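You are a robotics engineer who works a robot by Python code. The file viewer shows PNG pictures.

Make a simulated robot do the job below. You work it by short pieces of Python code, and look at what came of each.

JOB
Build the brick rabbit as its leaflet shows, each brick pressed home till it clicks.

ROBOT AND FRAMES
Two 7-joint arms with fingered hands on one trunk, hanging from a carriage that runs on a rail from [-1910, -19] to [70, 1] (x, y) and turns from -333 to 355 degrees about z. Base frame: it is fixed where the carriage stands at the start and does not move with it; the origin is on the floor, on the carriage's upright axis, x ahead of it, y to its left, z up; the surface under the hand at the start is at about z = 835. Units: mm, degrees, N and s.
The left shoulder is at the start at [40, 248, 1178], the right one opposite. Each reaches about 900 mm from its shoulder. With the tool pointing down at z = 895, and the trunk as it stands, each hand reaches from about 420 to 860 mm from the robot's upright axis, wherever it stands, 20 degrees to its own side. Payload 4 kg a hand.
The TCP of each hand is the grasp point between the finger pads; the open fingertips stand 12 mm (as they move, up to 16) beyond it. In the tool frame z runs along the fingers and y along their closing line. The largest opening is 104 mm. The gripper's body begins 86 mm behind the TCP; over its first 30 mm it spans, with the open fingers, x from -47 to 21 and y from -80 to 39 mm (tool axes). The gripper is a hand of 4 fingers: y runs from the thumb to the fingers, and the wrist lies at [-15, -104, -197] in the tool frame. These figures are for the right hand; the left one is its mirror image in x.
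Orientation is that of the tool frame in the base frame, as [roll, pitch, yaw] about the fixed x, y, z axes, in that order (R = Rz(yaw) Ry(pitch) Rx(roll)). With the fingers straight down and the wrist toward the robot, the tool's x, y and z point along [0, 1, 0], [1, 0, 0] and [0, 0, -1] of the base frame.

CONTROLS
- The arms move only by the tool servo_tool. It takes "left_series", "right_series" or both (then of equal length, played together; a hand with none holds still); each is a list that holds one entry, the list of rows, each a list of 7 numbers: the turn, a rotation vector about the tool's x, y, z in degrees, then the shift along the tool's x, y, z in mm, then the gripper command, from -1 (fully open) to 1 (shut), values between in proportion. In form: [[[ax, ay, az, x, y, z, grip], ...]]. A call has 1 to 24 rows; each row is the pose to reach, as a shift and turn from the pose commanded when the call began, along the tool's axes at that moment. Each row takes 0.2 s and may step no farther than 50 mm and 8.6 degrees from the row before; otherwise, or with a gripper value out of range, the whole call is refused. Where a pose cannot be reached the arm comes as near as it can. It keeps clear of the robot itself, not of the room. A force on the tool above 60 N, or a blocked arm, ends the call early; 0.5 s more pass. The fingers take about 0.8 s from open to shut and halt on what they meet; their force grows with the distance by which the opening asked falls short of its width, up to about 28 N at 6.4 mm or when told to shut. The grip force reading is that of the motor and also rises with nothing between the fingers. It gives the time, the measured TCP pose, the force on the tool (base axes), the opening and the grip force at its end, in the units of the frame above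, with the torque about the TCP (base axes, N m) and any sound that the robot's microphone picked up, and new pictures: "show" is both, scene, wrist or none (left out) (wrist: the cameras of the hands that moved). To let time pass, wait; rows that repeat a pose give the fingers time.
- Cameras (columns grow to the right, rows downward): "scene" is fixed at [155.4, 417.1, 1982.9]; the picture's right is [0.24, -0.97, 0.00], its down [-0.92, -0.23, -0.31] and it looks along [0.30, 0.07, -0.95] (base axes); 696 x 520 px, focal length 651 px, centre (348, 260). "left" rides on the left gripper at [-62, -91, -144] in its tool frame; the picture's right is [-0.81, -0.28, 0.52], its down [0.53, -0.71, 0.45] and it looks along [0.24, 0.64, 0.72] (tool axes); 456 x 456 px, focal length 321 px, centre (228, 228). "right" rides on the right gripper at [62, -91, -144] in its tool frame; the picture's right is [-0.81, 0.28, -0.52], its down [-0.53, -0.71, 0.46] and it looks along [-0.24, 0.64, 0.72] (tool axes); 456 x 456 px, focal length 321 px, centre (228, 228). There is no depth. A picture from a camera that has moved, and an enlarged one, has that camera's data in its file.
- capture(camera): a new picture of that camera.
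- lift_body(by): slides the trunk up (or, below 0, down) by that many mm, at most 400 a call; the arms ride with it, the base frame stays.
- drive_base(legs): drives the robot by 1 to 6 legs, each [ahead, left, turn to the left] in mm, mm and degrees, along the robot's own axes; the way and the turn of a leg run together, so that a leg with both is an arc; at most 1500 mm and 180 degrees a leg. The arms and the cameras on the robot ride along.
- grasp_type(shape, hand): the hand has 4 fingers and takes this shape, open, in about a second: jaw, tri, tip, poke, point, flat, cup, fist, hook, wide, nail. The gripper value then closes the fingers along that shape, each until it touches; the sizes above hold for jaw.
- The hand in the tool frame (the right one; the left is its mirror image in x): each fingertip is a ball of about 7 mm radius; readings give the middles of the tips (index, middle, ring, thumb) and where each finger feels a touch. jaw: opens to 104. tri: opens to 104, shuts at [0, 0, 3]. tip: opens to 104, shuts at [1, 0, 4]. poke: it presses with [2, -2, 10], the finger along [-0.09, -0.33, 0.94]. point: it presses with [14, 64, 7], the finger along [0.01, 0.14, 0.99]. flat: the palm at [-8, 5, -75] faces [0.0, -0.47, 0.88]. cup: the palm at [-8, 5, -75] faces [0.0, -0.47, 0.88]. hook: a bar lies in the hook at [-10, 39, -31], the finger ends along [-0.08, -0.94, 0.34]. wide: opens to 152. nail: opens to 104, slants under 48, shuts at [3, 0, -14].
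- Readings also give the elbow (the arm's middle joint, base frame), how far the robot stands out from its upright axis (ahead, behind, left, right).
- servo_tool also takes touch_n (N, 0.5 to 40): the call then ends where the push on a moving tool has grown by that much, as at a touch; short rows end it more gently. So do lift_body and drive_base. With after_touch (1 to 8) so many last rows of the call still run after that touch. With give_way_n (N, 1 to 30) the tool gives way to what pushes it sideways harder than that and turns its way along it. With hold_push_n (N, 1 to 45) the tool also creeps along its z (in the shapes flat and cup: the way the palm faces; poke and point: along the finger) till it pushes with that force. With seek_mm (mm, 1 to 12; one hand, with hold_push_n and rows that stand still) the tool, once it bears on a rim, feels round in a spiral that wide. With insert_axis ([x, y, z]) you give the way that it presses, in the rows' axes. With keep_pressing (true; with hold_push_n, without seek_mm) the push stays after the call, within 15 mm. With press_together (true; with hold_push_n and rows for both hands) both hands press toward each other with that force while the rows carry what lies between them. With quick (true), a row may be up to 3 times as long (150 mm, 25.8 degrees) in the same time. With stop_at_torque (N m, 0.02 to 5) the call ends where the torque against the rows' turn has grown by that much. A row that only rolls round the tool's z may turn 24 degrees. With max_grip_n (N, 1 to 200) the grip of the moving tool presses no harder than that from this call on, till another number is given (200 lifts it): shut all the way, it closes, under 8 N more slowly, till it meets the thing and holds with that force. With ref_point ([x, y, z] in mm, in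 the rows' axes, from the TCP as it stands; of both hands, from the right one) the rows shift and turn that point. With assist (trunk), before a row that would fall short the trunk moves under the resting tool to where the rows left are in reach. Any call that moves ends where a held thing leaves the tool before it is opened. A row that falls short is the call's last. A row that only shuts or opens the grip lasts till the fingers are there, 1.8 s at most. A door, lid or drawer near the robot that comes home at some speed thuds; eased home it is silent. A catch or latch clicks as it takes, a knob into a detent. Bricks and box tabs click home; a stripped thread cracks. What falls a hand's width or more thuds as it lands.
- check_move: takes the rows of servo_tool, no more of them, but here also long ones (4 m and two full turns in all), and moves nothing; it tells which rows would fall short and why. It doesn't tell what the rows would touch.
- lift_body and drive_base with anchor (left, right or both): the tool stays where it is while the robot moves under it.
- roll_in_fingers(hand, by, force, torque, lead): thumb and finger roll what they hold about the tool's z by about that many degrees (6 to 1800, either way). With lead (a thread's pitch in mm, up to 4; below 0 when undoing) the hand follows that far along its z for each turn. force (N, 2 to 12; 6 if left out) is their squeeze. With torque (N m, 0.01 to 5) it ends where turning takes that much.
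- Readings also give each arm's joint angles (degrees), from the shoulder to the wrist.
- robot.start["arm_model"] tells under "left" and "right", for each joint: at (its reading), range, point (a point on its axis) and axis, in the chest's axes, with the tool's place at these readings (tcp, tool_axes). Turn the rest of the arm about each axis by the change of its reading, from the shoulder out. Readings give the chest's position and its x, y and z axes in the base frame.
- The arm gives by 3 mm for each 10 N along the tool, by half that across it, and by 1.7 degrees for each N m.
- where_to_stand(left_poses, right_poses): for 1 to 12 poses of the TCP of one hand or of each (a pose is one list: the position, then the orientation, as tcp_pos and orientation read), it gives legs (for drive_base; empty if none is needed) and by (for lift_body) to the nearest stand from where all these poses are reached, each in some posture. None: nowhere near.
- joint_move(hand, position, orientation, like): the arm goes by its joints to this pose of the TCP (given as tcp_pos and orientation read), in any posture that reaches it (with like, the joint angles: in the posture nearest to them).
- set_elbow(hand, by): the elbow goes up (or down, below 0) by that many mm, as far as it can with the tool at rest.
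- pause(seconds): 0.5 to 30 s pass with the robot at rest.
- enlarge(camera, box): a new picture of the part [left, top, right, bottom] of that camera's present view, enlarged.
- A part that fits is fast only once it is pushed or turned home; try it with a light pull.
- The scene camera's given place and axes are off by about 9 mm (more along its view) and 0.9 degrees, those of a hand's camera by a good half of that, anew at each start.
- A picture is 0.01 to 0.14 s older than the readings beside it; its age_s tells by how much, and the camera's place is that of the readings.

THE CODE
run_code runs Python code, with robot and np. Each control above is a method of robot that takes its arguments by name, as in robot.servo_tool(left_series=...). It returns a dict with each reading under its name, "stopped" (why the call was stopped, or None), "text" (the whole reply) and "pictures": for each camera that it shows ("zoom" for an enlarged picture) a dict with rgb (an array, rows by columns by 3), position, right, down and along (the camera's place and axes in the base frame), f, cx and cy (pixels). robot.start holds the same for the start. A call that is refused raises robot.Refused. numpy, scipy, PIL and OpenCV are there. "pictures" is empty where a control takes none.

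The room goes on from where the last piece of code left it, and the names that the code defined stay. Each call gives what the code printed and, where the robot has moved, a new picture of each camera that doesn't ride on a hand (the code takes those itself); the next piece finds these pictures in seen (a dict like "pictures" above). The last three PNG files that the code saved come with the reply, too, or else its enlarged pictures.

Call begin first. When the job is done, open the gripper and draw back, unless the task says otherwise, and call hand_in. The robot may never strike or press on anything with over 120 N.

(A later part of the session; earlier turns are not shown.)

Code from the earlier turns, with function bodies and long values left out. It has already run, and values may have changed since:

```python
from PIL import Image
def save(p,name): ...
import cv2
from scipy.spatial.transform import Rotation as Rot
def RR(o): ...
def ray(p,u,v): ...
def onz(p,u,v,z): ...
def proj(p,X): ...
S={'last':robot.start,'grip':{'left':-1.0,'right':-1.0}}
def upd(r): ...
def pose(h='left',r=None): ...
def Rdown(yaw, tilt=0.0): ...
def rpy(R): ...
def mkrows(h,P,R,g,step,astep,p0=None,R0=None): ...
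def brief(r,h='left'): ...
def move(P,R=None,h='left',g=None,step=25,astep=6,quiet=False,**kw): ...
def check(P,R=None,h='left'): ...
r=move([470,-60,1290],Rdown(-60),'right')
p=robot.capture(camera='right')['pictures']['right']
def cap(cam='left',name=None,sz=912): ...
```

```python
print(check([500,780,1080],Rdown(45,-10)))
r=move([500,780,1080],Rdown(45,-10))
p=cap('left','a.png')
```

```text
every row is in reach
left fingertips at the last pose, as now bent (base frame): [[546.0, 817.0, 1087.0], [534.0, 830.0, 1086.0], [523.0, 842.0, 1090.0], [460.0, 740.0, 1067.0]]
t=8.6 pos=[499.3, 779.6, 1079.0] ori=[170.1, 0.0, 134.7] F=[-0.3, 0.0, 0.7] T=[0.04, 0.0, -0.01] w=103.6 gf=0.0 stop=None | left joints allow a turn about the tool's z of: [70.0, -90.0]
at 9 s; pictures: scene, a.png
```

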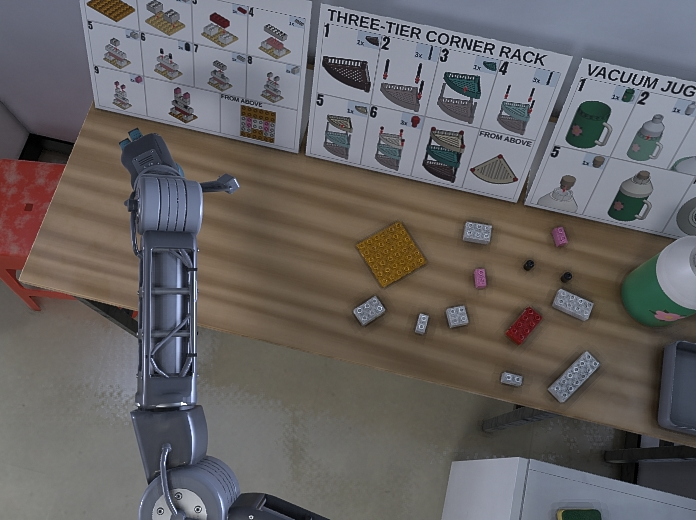

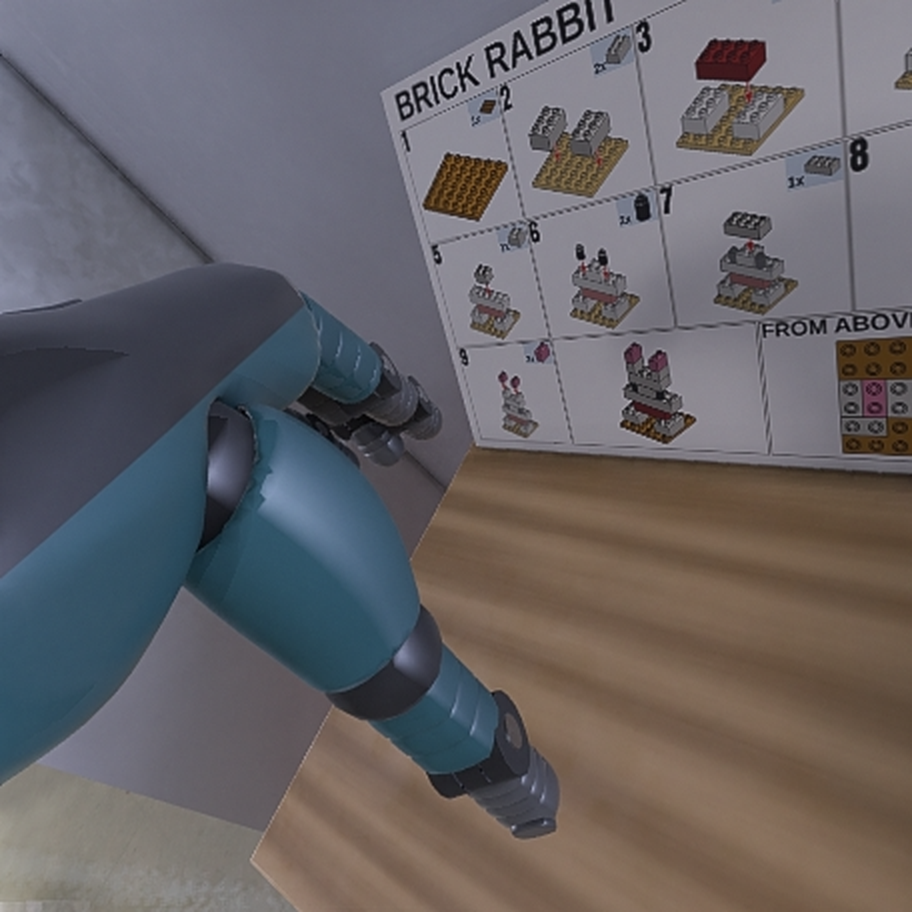

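```python
r=move([480,600,1000],Rdown(20))
def grip(g,h='left',n=2,quiet=True,**kw):
    S['grip'][h]=g
    r=upd(robot.servo_tool(**{h+'_series':[[[0,0,0,0,0,0,float(g)]]*n]},**kw))
    if not quiet or r['stopped']: brief(r,h)
    return r
ims=[]
for sh in ['jaw','tri','tip']:
    r=upd(robot.grasp_type(shape=sh,hand='left'))
    for g in [-1,-0.4,0.1,0.4,0.7,1]:
        r=grip(g)
        print(sh,g,r['left_gripper_width'],r['left_gripper_force'],r['left_fingertips'])
        if g in (0.4,0.7): ims.append(cap()['rgb'])
    grip(-1)
Image.fromarray(np.vstack([np.hstack(ims[0::2]),np.hstack(ims[1::2])])).save('a.png')
```

```text
t=10.7 pos=[480.0, 600.0, 999.2] ori=[179.8, -0.1, 110.4] F=[0.9, -0.1, 0.4] T=[0.02, 0.01, -0.02] w=103.6 gf=0.0 stop=None | left joints allow a turn about the tool's z of: [140.0, -170.0]
jaw -1 103.6 0.1 [[-6.2, 58.3, 2.9], [11.2, 58.7, 4.1], [28.0, 59.8, 0.2], [0.1, -58.9, 1.7]]
jaw -0.4 74.2 0.0 [[-6.9, 44.1, 4.1], [11.3, 42.3, 4.0], [26.6, 43.3, -0.4], [-0.2, -44.4, 3.6]]
jaw 0.1 46.4 0.0 [[-5.5, 29.0, 4.4], [11.2, 30.2, 4.0], [27.6, 30.6, -0.1], [0.5, -32.2, 3.6]]
jaw 0.4 29.7 0.0 [[-5.9, 21.8, 3.7], [10.7, 23.0, 4.0], [27.1, 21.6, 0.3], [1.2, -21.4, 3.2]]
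jaw 0.7 15.0 0.0 [[-5.6, 14.0, 2.9], [11.0, 14.9, 3.4], [26.2, 14.8, 1.0], [-0.3, -13.4, 2.2]]
jaw 1 0.0 28.0 [[-6.5, 5.5, 3.9], [9.7, 4.0, 2.2], [27.0, 3.8, 0.1], [0.3, 1.8, 0.8]]
tri -1 98.1 0.1 [[-8.6, 58.3, 3.2], [8.3, 59.2, 3.6], [25.1, -7.1, -55.6], [0.1, -60.1, 0.8]]
tri -0.4 71.3 0.1 [[-9.3, 43.2, 4.4], [9.4, 42.7, 4.6], [24.9, -6.7, -55.9], [0.0, -44.1, 3.1]]
tri 0.1 46.8 0.0 [[-9.1, 31.0, 3.7], [8.6, 30.2, 3.4], [25.0, -7.2, -55.2], [-0.1, -31.5, 3.1]]
tri 0.4 29.5 0.0 [[-8.1, 22.1, 4.9], [9.3, 22.9, 4.4], [25.0, -7.2, -55.2], [0.4, -23.3, 2.8]]
tri 0.7 13.9 0.0 [[-9.5, 13.7, 4.2], [9.0, 14.0, 4.4], [24.8, -6.2, -56.0], [-0.4, -14.6, 2.7]]
tri 1 0.0 27.8 [[-9.2, 2.2, 4.3], [8.8, 1.7, 1.9], [25.1, -7.3, -57.6], [-1.4, -0.5, 2.6]]
tip -1 104.1 0.1 [[0.1, 58.0, 2.5], [8.3, -4.6, -46.5], [25.4, -6.7, -54.6], [-0.1, -59.3, 2.3]]
tip -0.4 71.5 0.0 [[0.6, 43.5, 4.0], [9.1, -3.9, -48.3], [25.4, -6.7, -54.6], [-0.1, -43.4, 3.1]]
tip 0.1 44.8 0.2 [[0.0, 30.6, 4.2], [8.5, -3.6, -47.3], [25.4, -6.7, -54.6], [-0.3, -30.5, 2.9]]
tip 0.4 29.8 0.0 [[-1.2, 23.2, 4.8], [7.8, -2.8, -48.2], [25.4, -6.7, -54.6], [0.2, -23.5, 3.3]]
tip 0.7 14.9 0.1 [[-0.4, 11.8, 3.3], [8.2, -3.5, -46.7], [25.4, -6.7, -54.6], [0.2, -13.3, 1.8]]
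tip 1 0.0 28.1 [[-1.9, 2.6, 4.2], [8.1, -3.2, -51.1], [24.8, -7.3, -60.0], [3.4, -4.0, 1.7]]
at 48 s; pictures: scene, a.png
```

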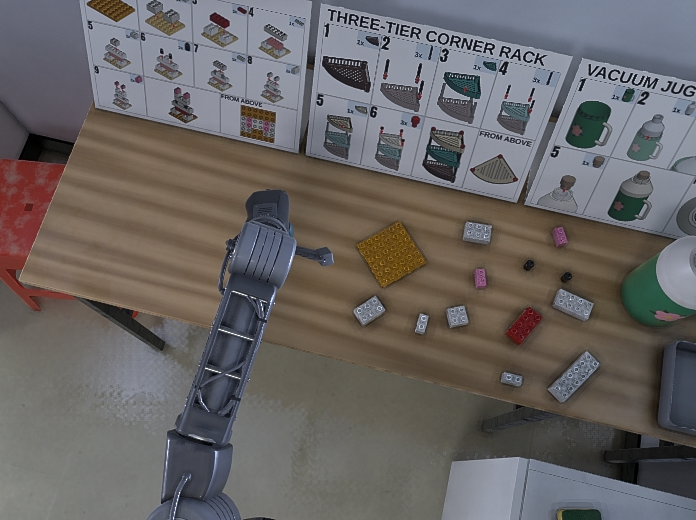

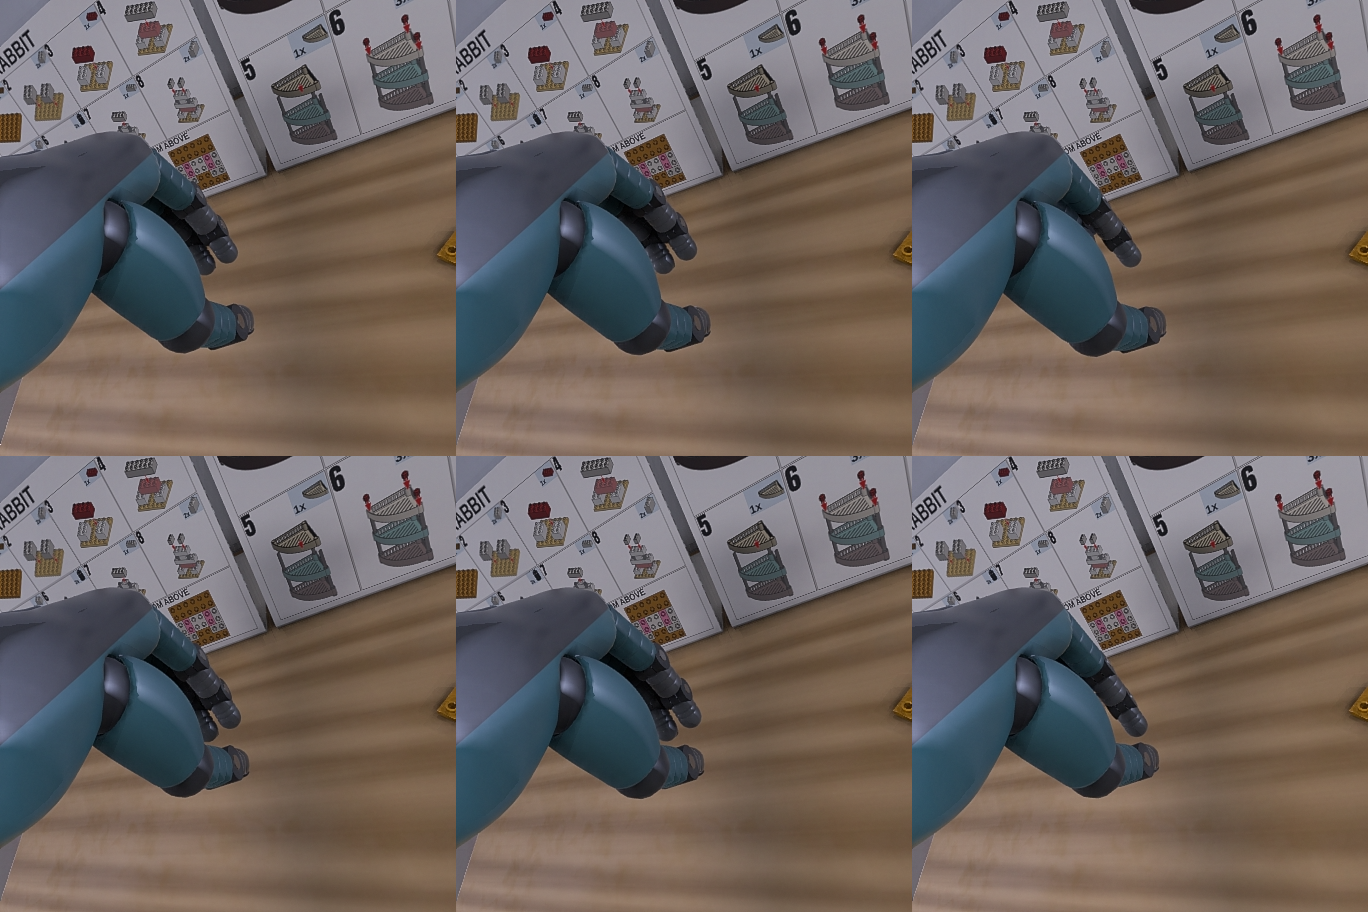

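```python
r=upd(robot.grasp_type(shape='tri',hand='left'))
r=move([500,470,930],Rdown(10))
def zoom_at(X,rad,cam='left',name=None,base=None):
    # enlarge around 3D point X with half-size rad (mm)
    base=base or cap(cam)
    u,v=proj(base,X); dist=(np.asarray(X)-base['position'])@base['along']
    H,W=base['rgb'].shape[:2]
    hw=max(rad*base['f']/dist,H/12); hwx=hw*W/H
    u=np.clip(u,hwx,W-hwx) if hwx<W/2 else W/2; v=np.clip(v,hw,H-hw) if hw<H/2 else H/2
    box=[int(max(0,round(u-hwx))),int(max(0,round(v-hw))),int(min(W,round(u+hwx))),int(min(H,round(v+hw)))]
    p=robot.enlarge(camera=cam,box=box)['pictures']['zoom']
    p['cam']=cam; p['tcp']=pose('left' if cam!='right' else 'right')
    if name: Image.fromarray(p['rgb']).resize((p['rgb'].shape[1]*2,p['rgb'].shape[0]*2),Image.LANCZOS).save(name)
    return p
b=cap('left','a.png')
p=zoom_at([543,432,843],70,name='b.png',base=b)
print({k:v for k,v in p.items() if k!='rgb'},p['rgb'].shape)
p2=zoom_at([543,432,843],20,name='c.png',base=b)
P,R=pose()
print(R.T@(p['position']-P), R.T@p['right'],R.T@p['down'],R.T@p['along'])
```

```text
t=52.3 pos=[497.8, 470.0, 930.1] ori=[-179.9, -0.4, 99.7] F=[-0.6, 0.6, -0.4] T=[-0.01, 0.01, -0.03] w=103.7 gf=0.1 stop=None | left joints allow a turn about the tool's z of: [180.0, -160.0]
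{'position': array([ 418.4,  391.7, 1073.3]), 'right': array([-0.14, -0.84, -0.52]), 'down': array([-0.79,  0.41, -0.45]), 'along': array([ 0.59,  0.35, -0.72]), 'f': 827.3, 'cx': 1.3, 'cy': 157.2, 'age_s': 0.033, 'cam': 'left', 'tcp': (array([497.8, 470. , 930.1]), array([[-0.17,  0.99, -0.  ],
       [ 0.99,  0.17,  0.01],
       [ 0.01, -0.  , -1.  ]]))} (456, 456, 3)
[ -62.8   -91.71 -143.48] [-0.81 -0.27  0.52] [ 0.53 -0.71  0.46] [0.24 0.65 0.72]
at 52 s; pictures: scene, a.png, b.png, c.png
```

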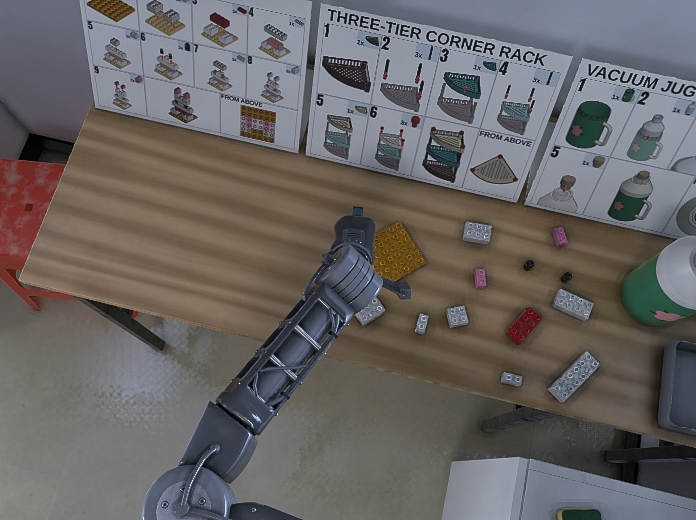

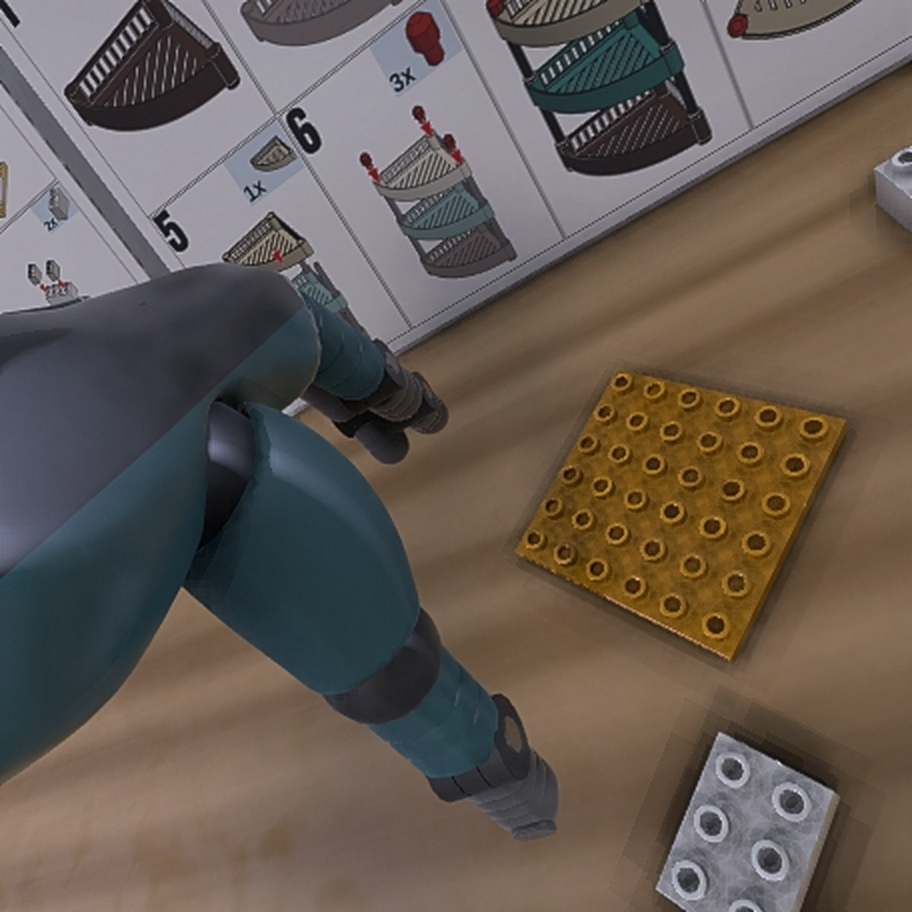

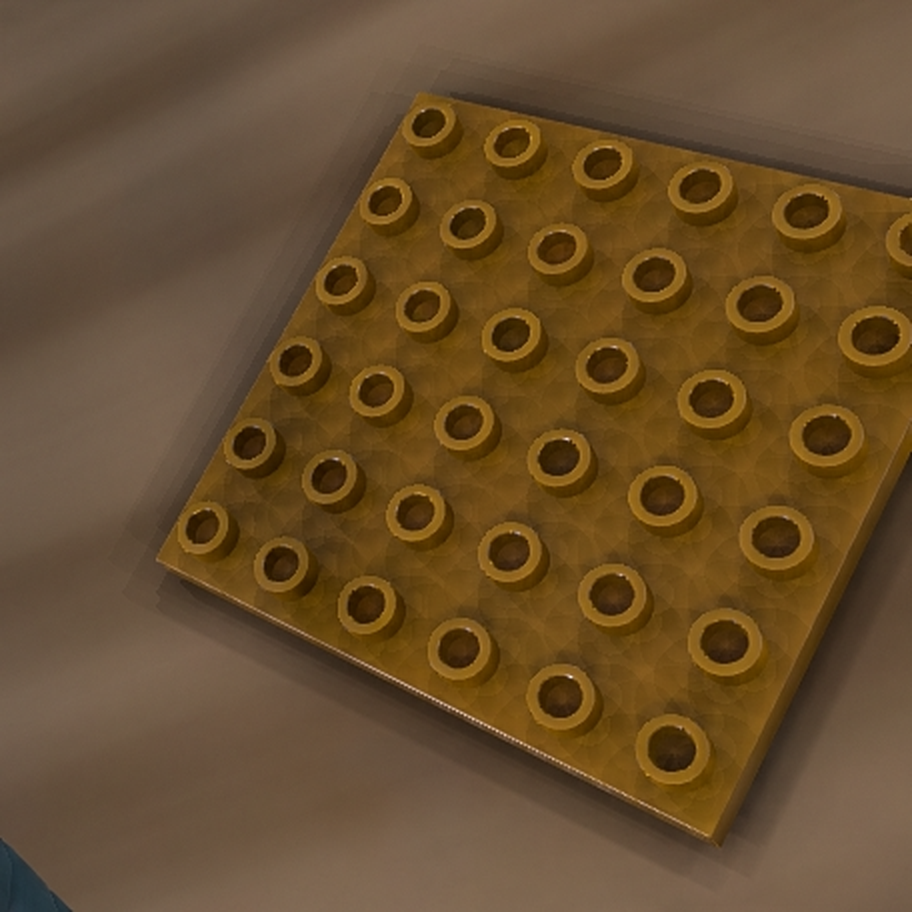

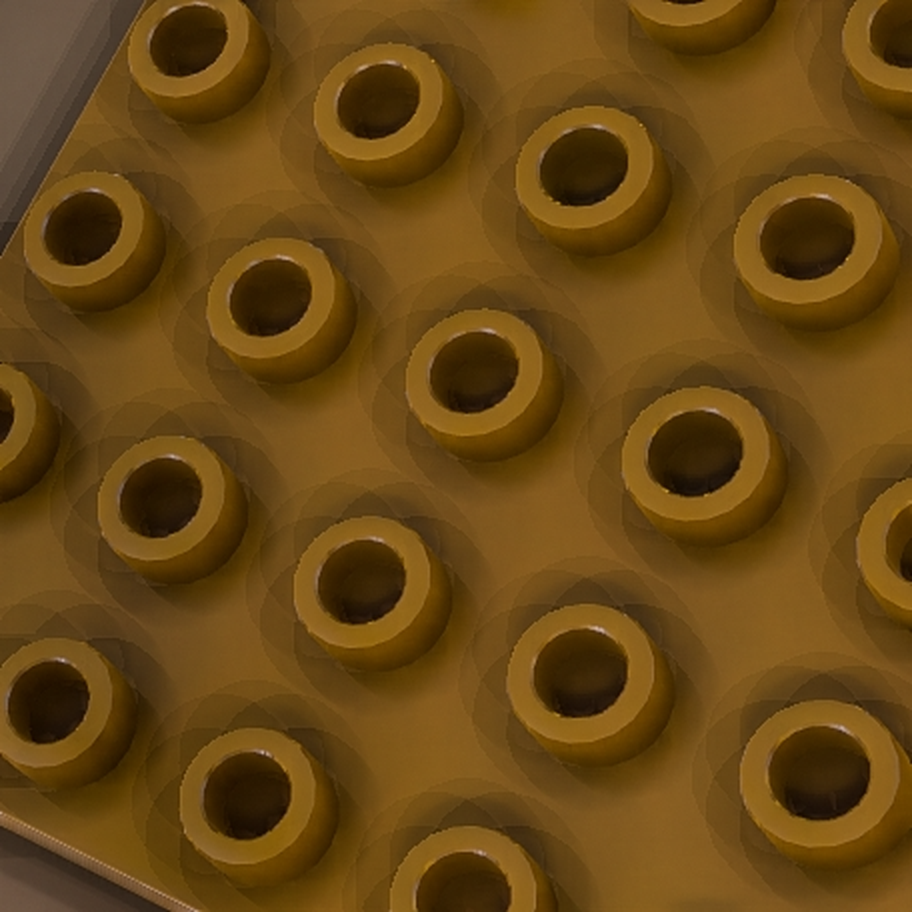

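```python
from scipy.optimize import least_squares
from scipy import ndimage as ndi
RES=0.1
def ring_kernel(ri=2.95,ro=4.65,w=0.5):
    n=int((ro+w)/RES)+2; yy,xx=np.mgrid[-n:n+1,-n:n+1]*RES; rr=np.hypot(xx,yy)
    def band(a,b): m=((rr>=a)&(rr<b)).astype(np.float32); return m/m.sum()
    return (band(ri+0.05,ri+0.05+w)-band(ri-0.05-w,ri-0.05))+(band(ro-0.05-w,ro-0.05)-band(ro+0.05,ro+0.05+w)), n
KER,KN=ring_kernel()
def gray(p):
    if 'g' not in p:
        im=p['rgb'].astype(np.float32); p['g']=np.log(im.max(2)*0.5+im.mean(2)*0.5+8)
    return p['g']
def rect(p,C,ex,ey,half,img=None,res=RES):
    n=int(round(half/res)); yy,xx=np.mgrid[-n:n+1,-n:n+1]*res
    X=np.asarray(C)+xx[...,None]*ex+yy[...,None]*ey
    uv=(proj(p,X)-0.5).astype(np.float32)
    img=gray(p) if img is None else img
    H,W=img.shape[:2]
    ok=(uv[...,0]>=0)&(uv[...,0]<=W-1)&(uv[...,1]>=0)&(uv[...,1]<=H-1)
    return cv2.remap(img,uv[...,0],uv[...,1],cv2.INTER_LINEAR,borderMode=cv2.BORDER_REPLICATE),ok
def scoremap(p,C,ex,ey,sr):
    m=int(round(sr/RES)); im,ok=rect(p,C,ex,ey,(m+KN)*RES)
    s=cv2.filter2D(im,-1,KER)[KN:-KN,KN:-KN]
    v=cv2.filter2D((~ok).astype(np.float32),-1,np.abs(KER))[KN:-KN,KN:-KN]
    s[v>0.02]=0
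    return s,m
def peak(s,m):
    i,j=np.unravel_index(np.argmax(s),s.shape); di=dj=0
    edge=not(0<i<s.shape[0]-1 and 0<j<s.shape[1]-1)
    if not edge:
        di=0.5*(s[i-1,j]-s[i+1,j])/(s[i-1,j]-2*s[i,j]+s[i+1,j]-1e-9); dj=0.5*(s[i,j-1]-s[i,j+1])/(s[i,j-1]-2*s[i,j]+s[i,j+1]-1e-9)
    return (j+dj-m)*RES,(i+di-m)*RES,(0 if edge else float(s[i,j]))
def studs_local(nx,ny,pitch=16.0):
    return np.array([[(i-(nx-1)/2)*pitch,(j-(ny-1)/2)*pitch,0] for i in range(nx) for j in range(ny)])
def find_studs(p,c,R,L,gs=7,ls=1.5):
    X=c+L@R.T; ex,ey=R[:,0],R[:,1]
    if gs>0:
        tot=0
        for x in X:
            s,m=scoremap(p,x,ex,ey,gs); tot=tot+ndi.maximum_filter(s,7)
        dx,dy,_=peak(ndi.gaussian_filter(tot,2),m); X=X+dx*ex+dy*ey
    uv=[];sc=[]
    for x in X:
        s,m=scoremap(p,x,ex,ey,ls); dx,dy,q=peak(s,m); uv.append(proj(p,x+dx*ex+dy*ey)); sc.append(q)
    return np.array(uv),np.array(sc)
def Rz(a): return Rot.from_euler('z',a,degrees=True).as_matrix()
for q in [(430,122),(203,525),(672,749)]: print(onz(p,q[0]/2,q[1]/2,845))
L66=studs_local(6,6)
c0=np.array([543,432,845.]); 
uv,sc=find_studs(p,c0,Rz(45),L66); print(sc)
def draw(p,uv,sc,name,thr=0.15,k=2):
    im=cv2.resize(p['rgb'],None,fx=k,fy=k,interpolation=cv2.INTER_CUBIC)
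    for (u,v),s in zip(uv,sc): cv2.drawMarker(im,(int(round(u*k-.5)),int(round(v*k-.5))),(0,255,0) if s>thr else (255,0,0),cv2.MARKER_CROSS,10,1)
    if name: Image.fromarray(im).save(name)
    return im
draw(p,uv,sc,'a.png')
im,ok=rect(p2,c0,Rz(45)[:,0],Rz(45)[:,1],25,img=p2['rgb'],res=0.05); Image.fromarray(im).save('b.png')
```

```text
[603.17 416.84 845.  ]
[547.5  473.86 845.  ]
[490.23 417.78 845.  ]
[0.35 0.98 1.   1.01 0.98 0.02 0.98 1.02 1.04 0.98 1.01 0.02 0.99 0.98 1.09 1.   0.98 0.02 0.87 1.1  0.99 0.99 1.06 0.02 1.   0.93 0.97 1.04 1.02 0.02 0.92
 0.95 0.95 1.   0.91 0.  ]
at 52 s; pictures: a.png, b.png
```

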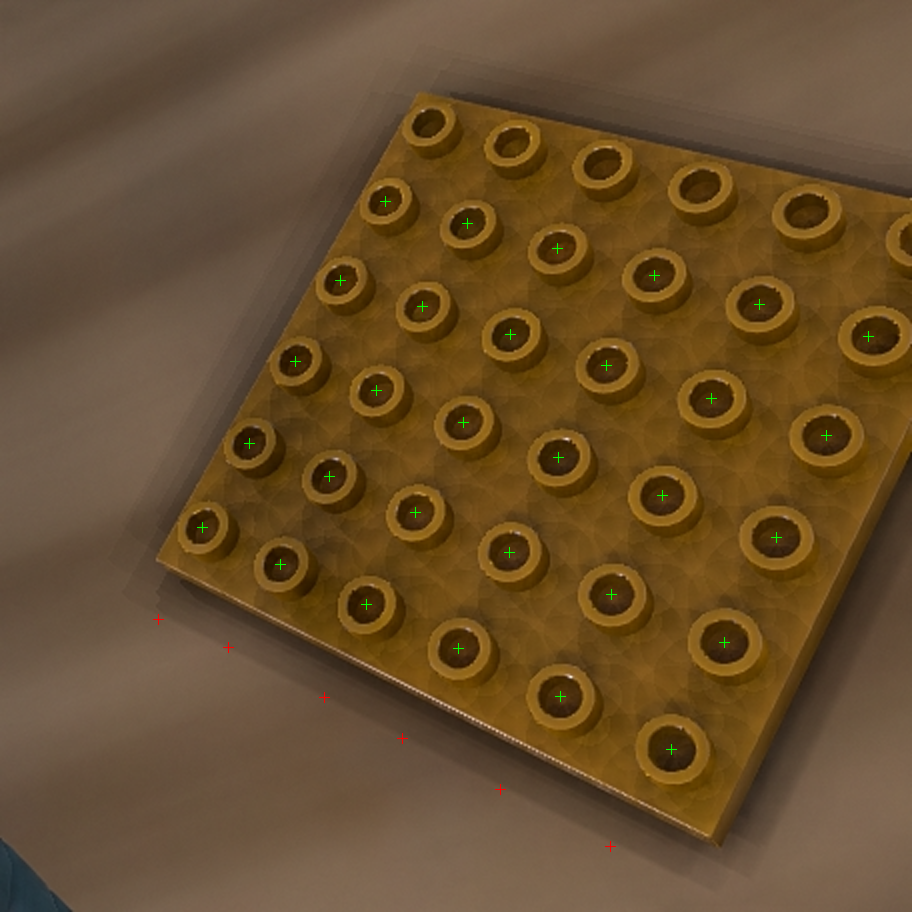

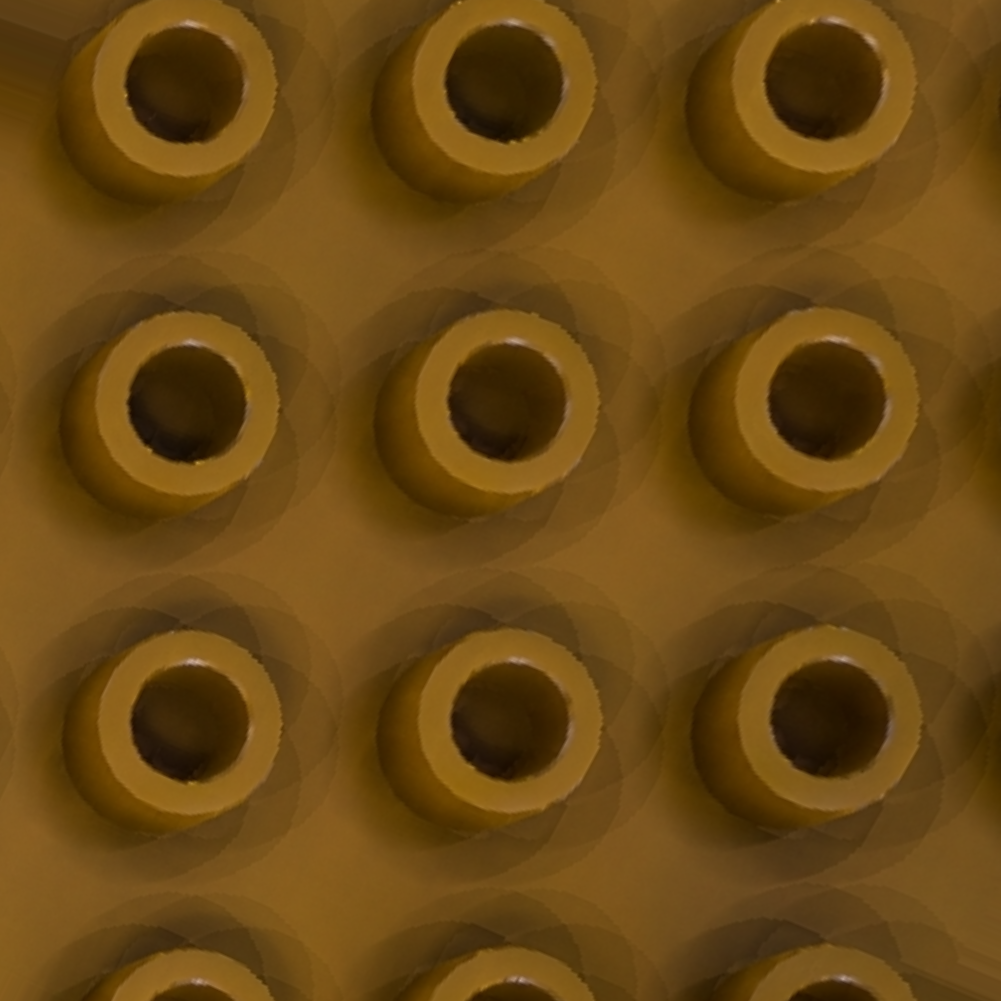

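```python
c0=np.array([546,423,845.])
views=[]
plan=[(0,0,0,(-35,25,90)),(-45,0,0,(-35,20,80)),(-45,0,0,(-60,10,150)),(-20,15,0,(-40,20,90)),(0,-15,10,(-35,25,90)),(20,0,-15,(-40,20,100)),
      (45,0,0,(-35,20,80)),(45,0,0,(-70,20,170)),(45,15,10,(-40,20,100)),(70,0,0,(-30,20,75)),(45,-15,0,(-30,10,90)),(10,0,0,(-30,15,60))]
for yaw,tx,ty,q in plan:
    R=Rdown(yaw,tx)@Rot.from_euler('y',ty,degrees=True).as_matrix()
    P=c0-R@np.array(q,float)
    t=check(P,R)
    if not t.startswith('every row'): print('skip',yaw,t); continue
    r=move(P,R,quiet=True); 
    r=upd(robot.pause(seconds=0.5))
    p=zoom_at(c0,78)
    p['read']=r
    views.append(p); print(P,r['left_tcp_pos'],r['left_orientation'],r['left_elbow'])
ims=[v['rgb'] for v in views]
while len(ims)<12: ims.append(ims[0]*0)
Image.fromarray(np.vstack([np.hstack(ims[i*4:i*4+4]) for i in range(3)])).save('a.png')
```

```text
[521. 458. 935.] [521.6, 459.1, 935.3] [179.9, 0.0, 90.3] [86.8, 571.2, 1192.9]
[556.61 461.89 925.  ] [558.6, 461.9, 925.2] [179.7, 0.2, 44.8] [158.4, 546.7, 1221.1]
[581.36 472.5  995.  ] [583.9, 471.0, 993.8] [-179.9, -0.2, 44.8] [174.3, 538.3, 1244.3]
[563.42 459.23 937.11] [561.7, 458.1, 939.6] [-164.9, -0.1, 70.2] [191.8, 517.1, 1284.1]
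[497.34 441.84 930.01] [496.5, 442.4, 927.5] [164.9, -9.5, 92.6] [63.2, 566.8, 1246.2]
[505.14 476.79 931.24] [506.4, 479.6, 931.9] [-179.7, 15.2, 110.0] [77.5, 554.5, 1286.9]
[507.11 433.61 925.  ] [506.5, 431.0, 926.0] [179.8, 0.0, 135.1] [162.0, 519.5, 1307.5]
[ 482.36  458.36 1015.  ] [482.0, 459.8, 1013.4] [179.8, -0.1, 135.1] [93.5, 537.0, 1318.2]
[536.06 444.21 952.01] [537.6, 444.2, 953.8] [-164.8, -9.6, 132.0] [210.3, 485.4, 1321.7]
[510.97 414.47 920.  ] [511.6, 413.8, 919.6] [-179.8, 0.1, 160.0] [223.3, 471.9, 1329.0]
[501.49 420.91 929.35] [500.0, 419.0, 928.8] [165.1, 0.0, 135.3] [187.8, 490.5, 1336.5]
[526.02 449.94 905.  ] [526.4, 450.9, 905.5] [-180.0, -0.2, 100.0] [178.6, 482.2, 1358.5]
at 76 s; pictures: scene, a.png
```

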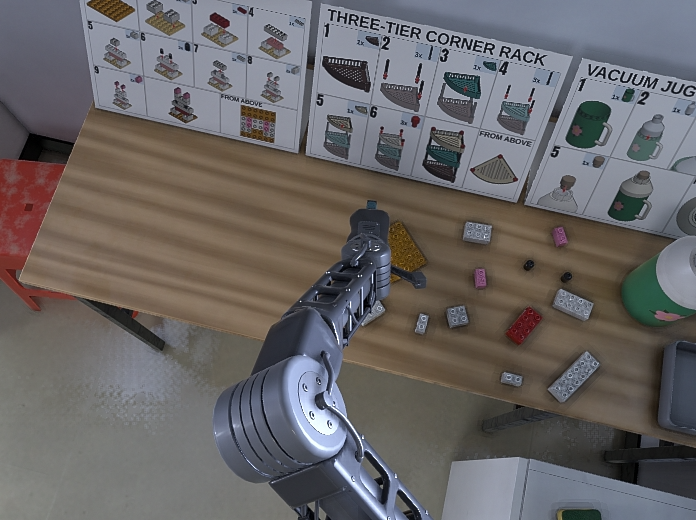

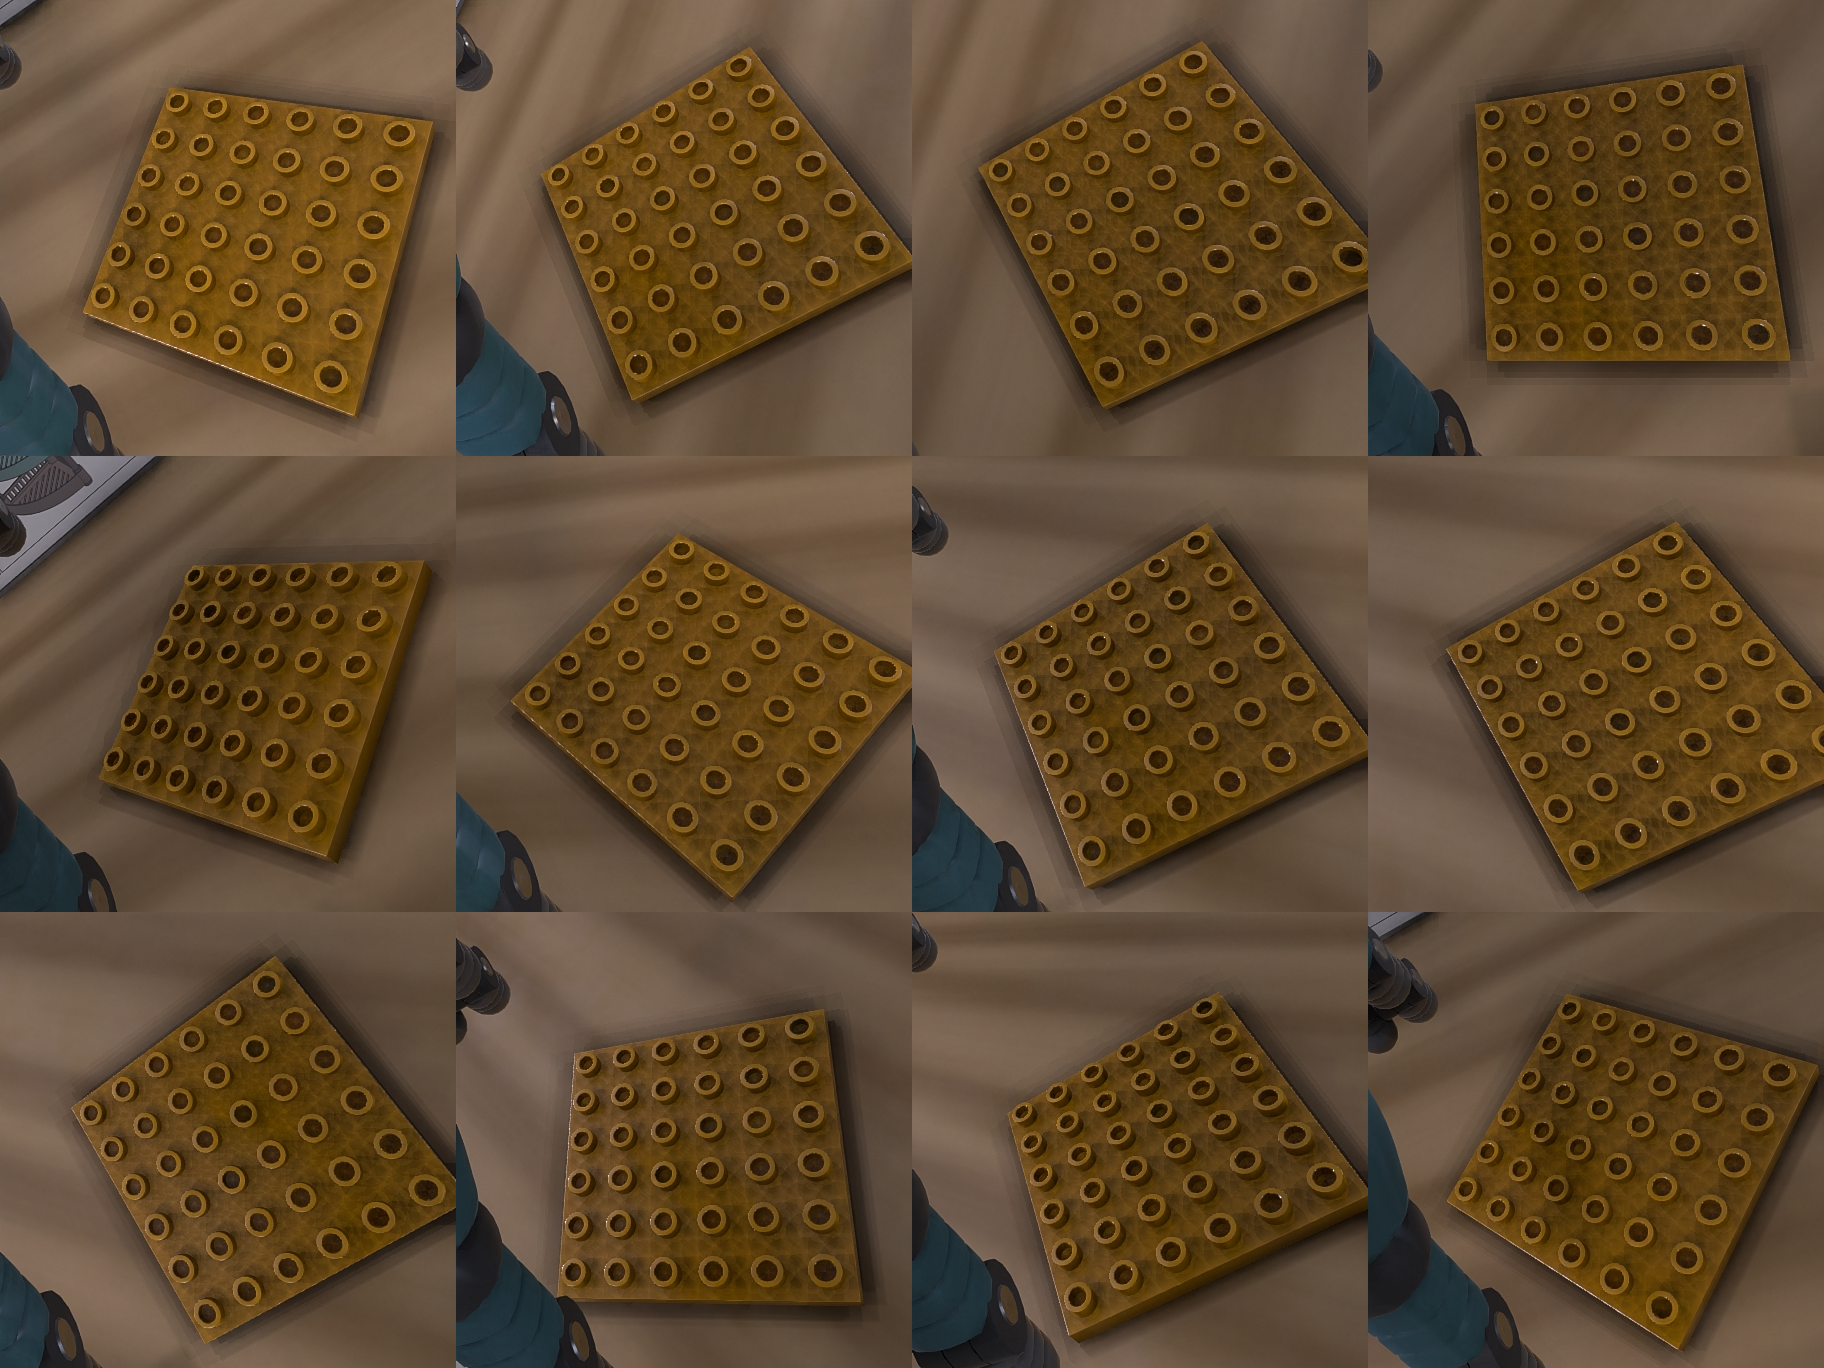

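```python
def camR(p):
    M=np.stack([p['right'],p['down'],p['along']],1).astype(float); U,_,Vt=np.linalg.svd(M); return U@Vt
def fit6(p,c,R,L,uv,w):
    def f(x):
        X=c+x[:3]+L@(Rot.from_rotvec(x[3:]).as_matrix()@R).T
        return ((proj(p,X)-uv)*w[:,None]).ravel()
    o=least_squares(f,np.zeros(6),loss='soft_l1',f_scale=0.5,x_scale=[1,1,1,.01,.01,.01])
    e=o.fun.reshape(-1,2)[w>0]
    return c+o.x[:3],Rot.from_rotvec(o.x[3:]).as_matrix()@R,np.sqrt((e**2).sum(1).mean())
obs=[]
for p in views:
    c,R=c0.copy(),Rz(45)
    uv,sc=find_studs(p,c,R,L66,gs=16,ls=2)
    c,R,e=fit6(p,c,R,L66,uv,(sc>0.5)*1.)
    uv,sc=find_studs(p,c,R,L66,gs=0,ls=1)
    w=(sc>0.55)*1.
    c,R,e=fit6(p,c,R,L66,uv,w)
    obs.append((p,uv,w,c,R))
    P,Rt=p['tcp']
    print(int(w.sum()),'%.2f'%e,c,rpy(R),'| cam in tool',Rt.T@(p['position']-P),rpy(Rt.T@camR(p)))
```

```text
36 0.06 [546.33 417.38 844.47] [ 0.28 -0.19 44.68] | cam in tool [ -62.52  -90.68 -143.56] [  32.14  -31.06 -161.26]
36 0.05 [545.93 414.3  844.81] [ 0.13 -0.33 44.64] | cam in tool [ -63.46  -89.68 -143.05] [  32.01  -31.06 -161.13]
35 0.05 [545.33 415.53 845.28] [ 0.2  -0.39 44.67] | cam in tool [ -63.67  -92.45 -144.86] [  32.06  -31.02 -161.22]
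36 0.07 [545.6  416.47 843.67] [ 0.32 -0.13 44.56] | cam in tool [ -61.87  -93.1  -142.48] [  32.04  -31.1  -161.  ]
36 0.08 [546.41 417.83 845.52] [ 0.37 -0.15 44.88] | cam in tool [ -61.55  -91.62 -144.29] [  32.09  -31.22 -161.26]
36 0.06 [546.48 417.39 844.99] [ 0.44 -0.1  44.54] | cam in tool [ -63.78  -93.14 -143.74] [  32.24  -31.21 -161.18]
36 0.07 [545.4  420.33 845.33] [ 0.42  0.12 44.64] | cam in tool [ -60.44  -91.46 -143.12] [  32.15  -31.21 -161.19]
35 0.06 [544.63 419.2  844.44] [ 0.31  0.23 44.69] | cam in tool [ -61.18  -92.17 -143.63] [  32.14  -31.02 -161.23]
36 0.07 [544.39 419.58 844.27] [ 0.34  0.31 44.55] | cam in tool [ -61.35  -92.76 -142.57] [  32.05  -31.14 -161.19]
36 0.06 [543.78 419.72 845.37] [ 0.35  0.31 44.66] | cam in tool [ -60.48  -92.88 -143.97] [  32.1   -31.27 -161.35]
36 0.07 [546.24 419.81 846.14] [ 0.4   0.18 44.79] | cam in tool [ -61.5   -90.4  -143.57] [  31.96  -31.1  -161.21]
36 0.07 [546.17 418.8  844.28] [ 0.43 -0.12 44.71] | cam in tool [ -61.45  -92.67 -143.72] [  32.09  -31.17 -161.21]
at 76 s; pictures: none, as the robot has not moved
```

```python
def handeye(use):
    data=[]
    for p,uv,w,c,R in obs:
        Rc=camR(p); cc=Rc.T@(c-p['position']); Rcc=Rc.T@R   # plate in camera frame
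        B=(p['position'],Rc) if use=='pic' else p['tcp']
        data.append((B,cc,Rcc))
    if use=='pic': t0=np.zeros(3);R0=np.eye(3)
    else: t0=np.array([-62,-91,-144.]);R0=RR([32.1,-31.1,-161.2])
    def f(x):
        Rx=R0@Rot.from_rotvec(x[3:6],degrees=True).as_matrix(); t=t0+x[:3]
        c=x[6:9]; Rp=RR([x[10],x[11],x[9]]); res=[]
        for (Pb,Rb),cc,Rcc in data:
            res+=list(Pb+Rb@(t+Rx@(cc*x[12]))-c); res+=list(3*Rot.from_matrix(Rb@Rx@Rcc@Rp.T).as_rotvec(degrees=True))
        res+=[x[10]*5,x[11]*5,(x[12]-1)*SC]
        return np.array(res)
    o=least_squares(f,np.r_[np.zeros(6),546,418,845,44.7,0,0,1])
    print(use,np.array2string(o.x,precision=4)); print(o.fun[:-3].reshape(-1,6).std(0)); return o
for SC in (1,1e4):
    o1=handeye('pic'); o2=handeye('tcp')
print(o1.fun[:-3].reshape(-1,6))
```

```text
pic [ -0.7715   1.979   -4.2242   0.0994   0.0445  -0.4717 543.1158 417.042  847.5324  44.934    0.0064   0.0003   1.0003]
[0.32 0.48 0.37 0.16 0.17 0.13]
tcp [  1.4308  -3.4237   2.2563   0.1997   0.1637  -0.3586 544.8247 417.6105 843.0127  44.7358  -0.0431   0.0279   1.0005]
[0.66 0.43 0.58 0.17 0.18 0.21]
pic [ -0.745    1.9919  -4.1359   0.0994   0.0445  -0.4717 543.1174 417.0436 847.533   44.934    0.0064   0.0003   1.    ]
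[0.32 0.48 0.37 0.16 0.17 0.13]
tcp [  1.4396  -3.3694   2.3687   0.1997   0.1637  -0.3586 544.8269 417.6126 843.0136  44.7358  -0.043    0.0279   1.    ]
[0.67 0.43 0.57 0.17 0.18 0.21]
[[-0.06  0.04 -0.38 -0.1  -0.33  0.05]
 [ 0.33 -0.53 -0.05 -0.17 -0.03 -0.07]
 [-0.38  0.1   0.57  0.09 -0.01  0.02]
 [ 0.1  -0.   -0.39 -0.01  0.17 -0.06]
 [-0.56  0.07 -0.33 -0.15 -0.22  0.26]
 [ 0.23 -0.43  0.17  0.21  0.08 -0.25]
 [ 0.09  0.76  0.44  0.22 -0.01 -0.08]
 [ 0.04 -0.47 -0.22 -0.26 -0.    0.09]
 [ 0.11  0.21  0.07 -0.1   0.29 -0.17]
 [-0.29 -0.56  0.46  0.19  0.2  -0.01]
 [ 0.64 -0.22  0.28 -0.06 -0.05  0.08]
 [-0.26  1.03 -0.62  0.18 -0.07  0.15]]
at 76 s; pictures: none, as the robot has not moved
```

```python
HE=o1.x[:6].copy()
def corr(p):
    if p.get('corr'): return p
    q=dict(p); Rc=camR(p); q['position']=np.array(p['position'])+Rc@HE[:3]
    Rn=Rc@Rot.from_rotvec(HE[3:],degrees=True).as_matrix()
    q['right'],q['down'],q['along']=Rn.T; q['corr']=True; return q
def sideview(p,c,R,k,halfw,off,zr=(-25,3),res=0.1):
    # face k: 0:+x 1:+y 2:-x 3:-y ; off = distance of face from centre
    n=[R[:,0],R[:,1],-R[:,0],-R[:,1]][k]; ex=np.cross(R[:,2],n)
    xs=np.arange(-halfw,halfw,res); zs=np.arange(zr[1],zr[0],-res)
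    X=c+n*off+xs[None,:,None]*ex+zs[:,None,None]*R[:,2]
    uv=(proj(p,X)-.5).astype(np.float32)
    im=cv2.remap(p['rgb'],uv[...,0],uv[...,1],cv2.INTER_CUBIC)
    for zz in range(int(zr[0]),int(zr[1])):
        y=int(round((zr[1]-zz)/res)); 
        if y<im.shape[0]: im[y,:(25 if zz%5==0 else 10)]=(0,255,0) if zz else (255,0,0); im[y,im.shape[1]//2:im.shape[1]//2+(25 if zz%5==0 else 10)]=(0,255,0) if zz else (255,0,0)
    return im
ims=[]
for i in (4,10,9):
    p,uv,w,c,R=obs[i]
    d=R.T@(p['position']-c); k=int(np.argmax([d[0],d[1],-d[0],-d[1]]))
    ims.append(sideview(p,c,R,k,55,47.9,(-16,3)))
Image.fromarray(np.vstack(ims)).save('a.png')
```

```text
at 76 s; pictures: a.png
```

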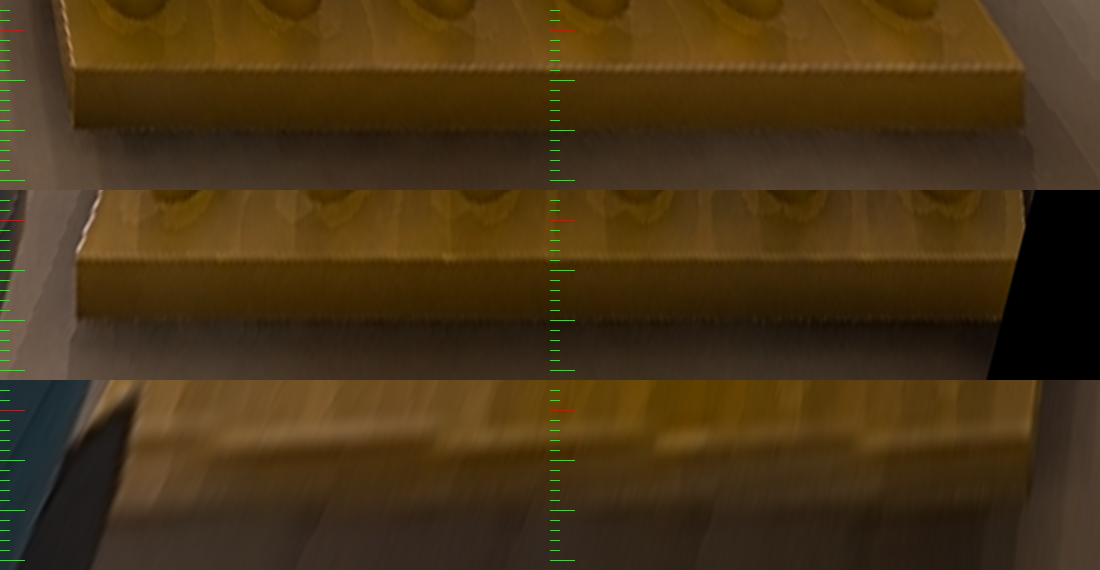

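```python
PL={'c':np.array([543.1,417.0,847.0]),'R':Rz(44.9)}
def fit_studs(p,c,R,L,gs=5,thr=0.5,mask=None):
    m=np.ones(len(L),bool) if mask is None else np.array(mask,bool)
    uv,sc=find_studs(p,c,R,L[m],gs=gs,ls=1.5)
    c,R,e=fit6(p,c,R,L[m],uv,(sc>thr)*1.)
    uv,sc=find_studs(p,c,R,L[m],gs=0,ls=0.8); w=(sc>thr)*1.
    c,R,e=fit6(p,c,R,L[m],uv,w)
    return c,R,e,int(w.sum())
def rel(d=(0,0,0),a=(0,0,0),h='left',n=1,hold=0,g=None,**kw):
    g=S['grip'][h] if g is None else g; S['grip'][h]=g
    rows=[[*(np.array(a,float)*k/n),*(np.array(d,float)*k/n),float(g)] for k in range(1,n+1)]
    rows=[[float(x) for x in r_] for r_ in rows]; rows+= [rows[-1]]*hold
    return upd(robot.servo_tool(**{h+'_series':[rows]},**kw))
r=move(PL['c']-Rdown(45)@np.array([-15,10,60.]),Rdown(45))
def cam_in_plate():
    p=corr(zoom_at(PL['c'],70)); c,R,e,n=fit_studs(p,PL['c'],PL['R'],L66)
    Rc=camR(p); 
    Rt=Rc@RR([32.09,-31.14,-161.2]).T
    tcp=p['position']-Rt@np.array([-62,-91,-144.])
    return R.T@(tcp-c),R.T@Rt,c
prev=cam_in_plate()
for d in [(0,0,0),(0.5,0,0),(0.5,0,0),(-1,0,0),(0,0.5,0),(0,0.5,0),(0,-1,0),(0,0,1),(0,0,10),(0,0,-10),(2,2,0),(-2,-2,0)]:
    P0,R0=pose(); r=rel(d); cur=cam_in_plate(); P1,R1=pose()
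    print(d,'true',prev[1].T@(cur[0]-prev[0]),Rot.from_matrix(prev[1].T@cur[1]).as_rotvec(degrees=True),'read',R0.T@(P1-P0),Rot.from_matrix(R0.T@R1).as_rotvec(degrees=True),'plate',cur[2]); prev=cur
```

```text
t=77.4 pos=[524.4, 419.7, 907.1] ori=[179.9, 0.2, 135.2] F=[0.2, 0.6, 0.2] T=[0.0, -0.01, 0.04] w=103.7 gf=0.1 stop=None | left joints allow a turn about the tool's z of: [190.0, -110.0]
(0, 0, 0) true [0.27 0.08 0.21] [0.02 0.07 0.11] read [0.28 0.   0.3 ] [0.1 0.2 0. ] plate [543.54 416.67 847.69]
(0.5, 0, 0) true [0.89 0.49 0.16] [ 0.02 -0.    0.07] read [ 1.7   0.01 -1.  ] [0. 0. 0.] plate [542.72 416.13 847.7 ]
(0.5, 0, 0) true [-0.1   0.1  -0.15] [-0.01 -0.    0.01] read [-0.14  0.14 -0.1 ] [0. 0. 0.] plate [542.75 416.1  847.66]
(-1, 0, 0) true [-1.5   0.38 -0.15] [-0.01 -0.02  0.01] read [-1.49  1.34  1.2 ] [0. 0. 0.] plate [543.37 416.73 848.38]
(0, 0.5, 0) true [1.18 0.48 0.25] [ 0.02  0.02 -0.01] read [ 1.27  1.14 -0.3 ] [0. 0. 0.] plate [544.48 416.44 848.04]
(0, 0.5, 0) true [-0.39  0.81  1.06] [ 0.02  0.02 -0.01] read [0.14 0.14 0.9 ] [0. 0. 0.] plate [543.26 415.99 847.55]
(0, -1, 0) true [-0.57 -1.29 -0.  ] [-0.01 -0.06 -0.  ] read [-0.78 -0.78 -0.4 ] [0. 0. 0.] plate [543.07 417.19 847.5 ]
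(0, 0, 1) true [-0.03 -0.09  1.03] [-0.    0.05 -0.  ] read [-0.07 -1.06  1.6 ] [0. 0. 0.] plate [542.77 415.23 848.87]
(0, 0, 10) true [-0.25 -0.15 10.52] [0.01 0.02 0.05] read [-0.57 -0.   10.2 ] [-0.  -0.   0.2] plate [542.5 418.2 847.1]
(0, 0, -10) true [  0.08   0.31 -11.24] [-0.02 -0.08 -0.06] read [ -0.07   0.21 -10.6 ] [-0.  -0.1 -0.1] plate [543.61 418.14 848.02]
(2, 2, 0) true [2.31 1.6  0.1 ] [0.03 0.06 0.01] read [2.61 1.35 0.6 ] [0. 0. 0.] plate [543.9  417.16 847.2 ]
(-2, -2, 0) true [-2.16 -1.03 -0.04] [-0.05 -0.01  0.01] read [-3.47 -0.08 -2.19] [0. 0. 0.] plate [543.94 418.16 847.64]
at 83 s; pictures: scene, 161_zoom.png, 164_zoom.png, 167_zoom.png
```

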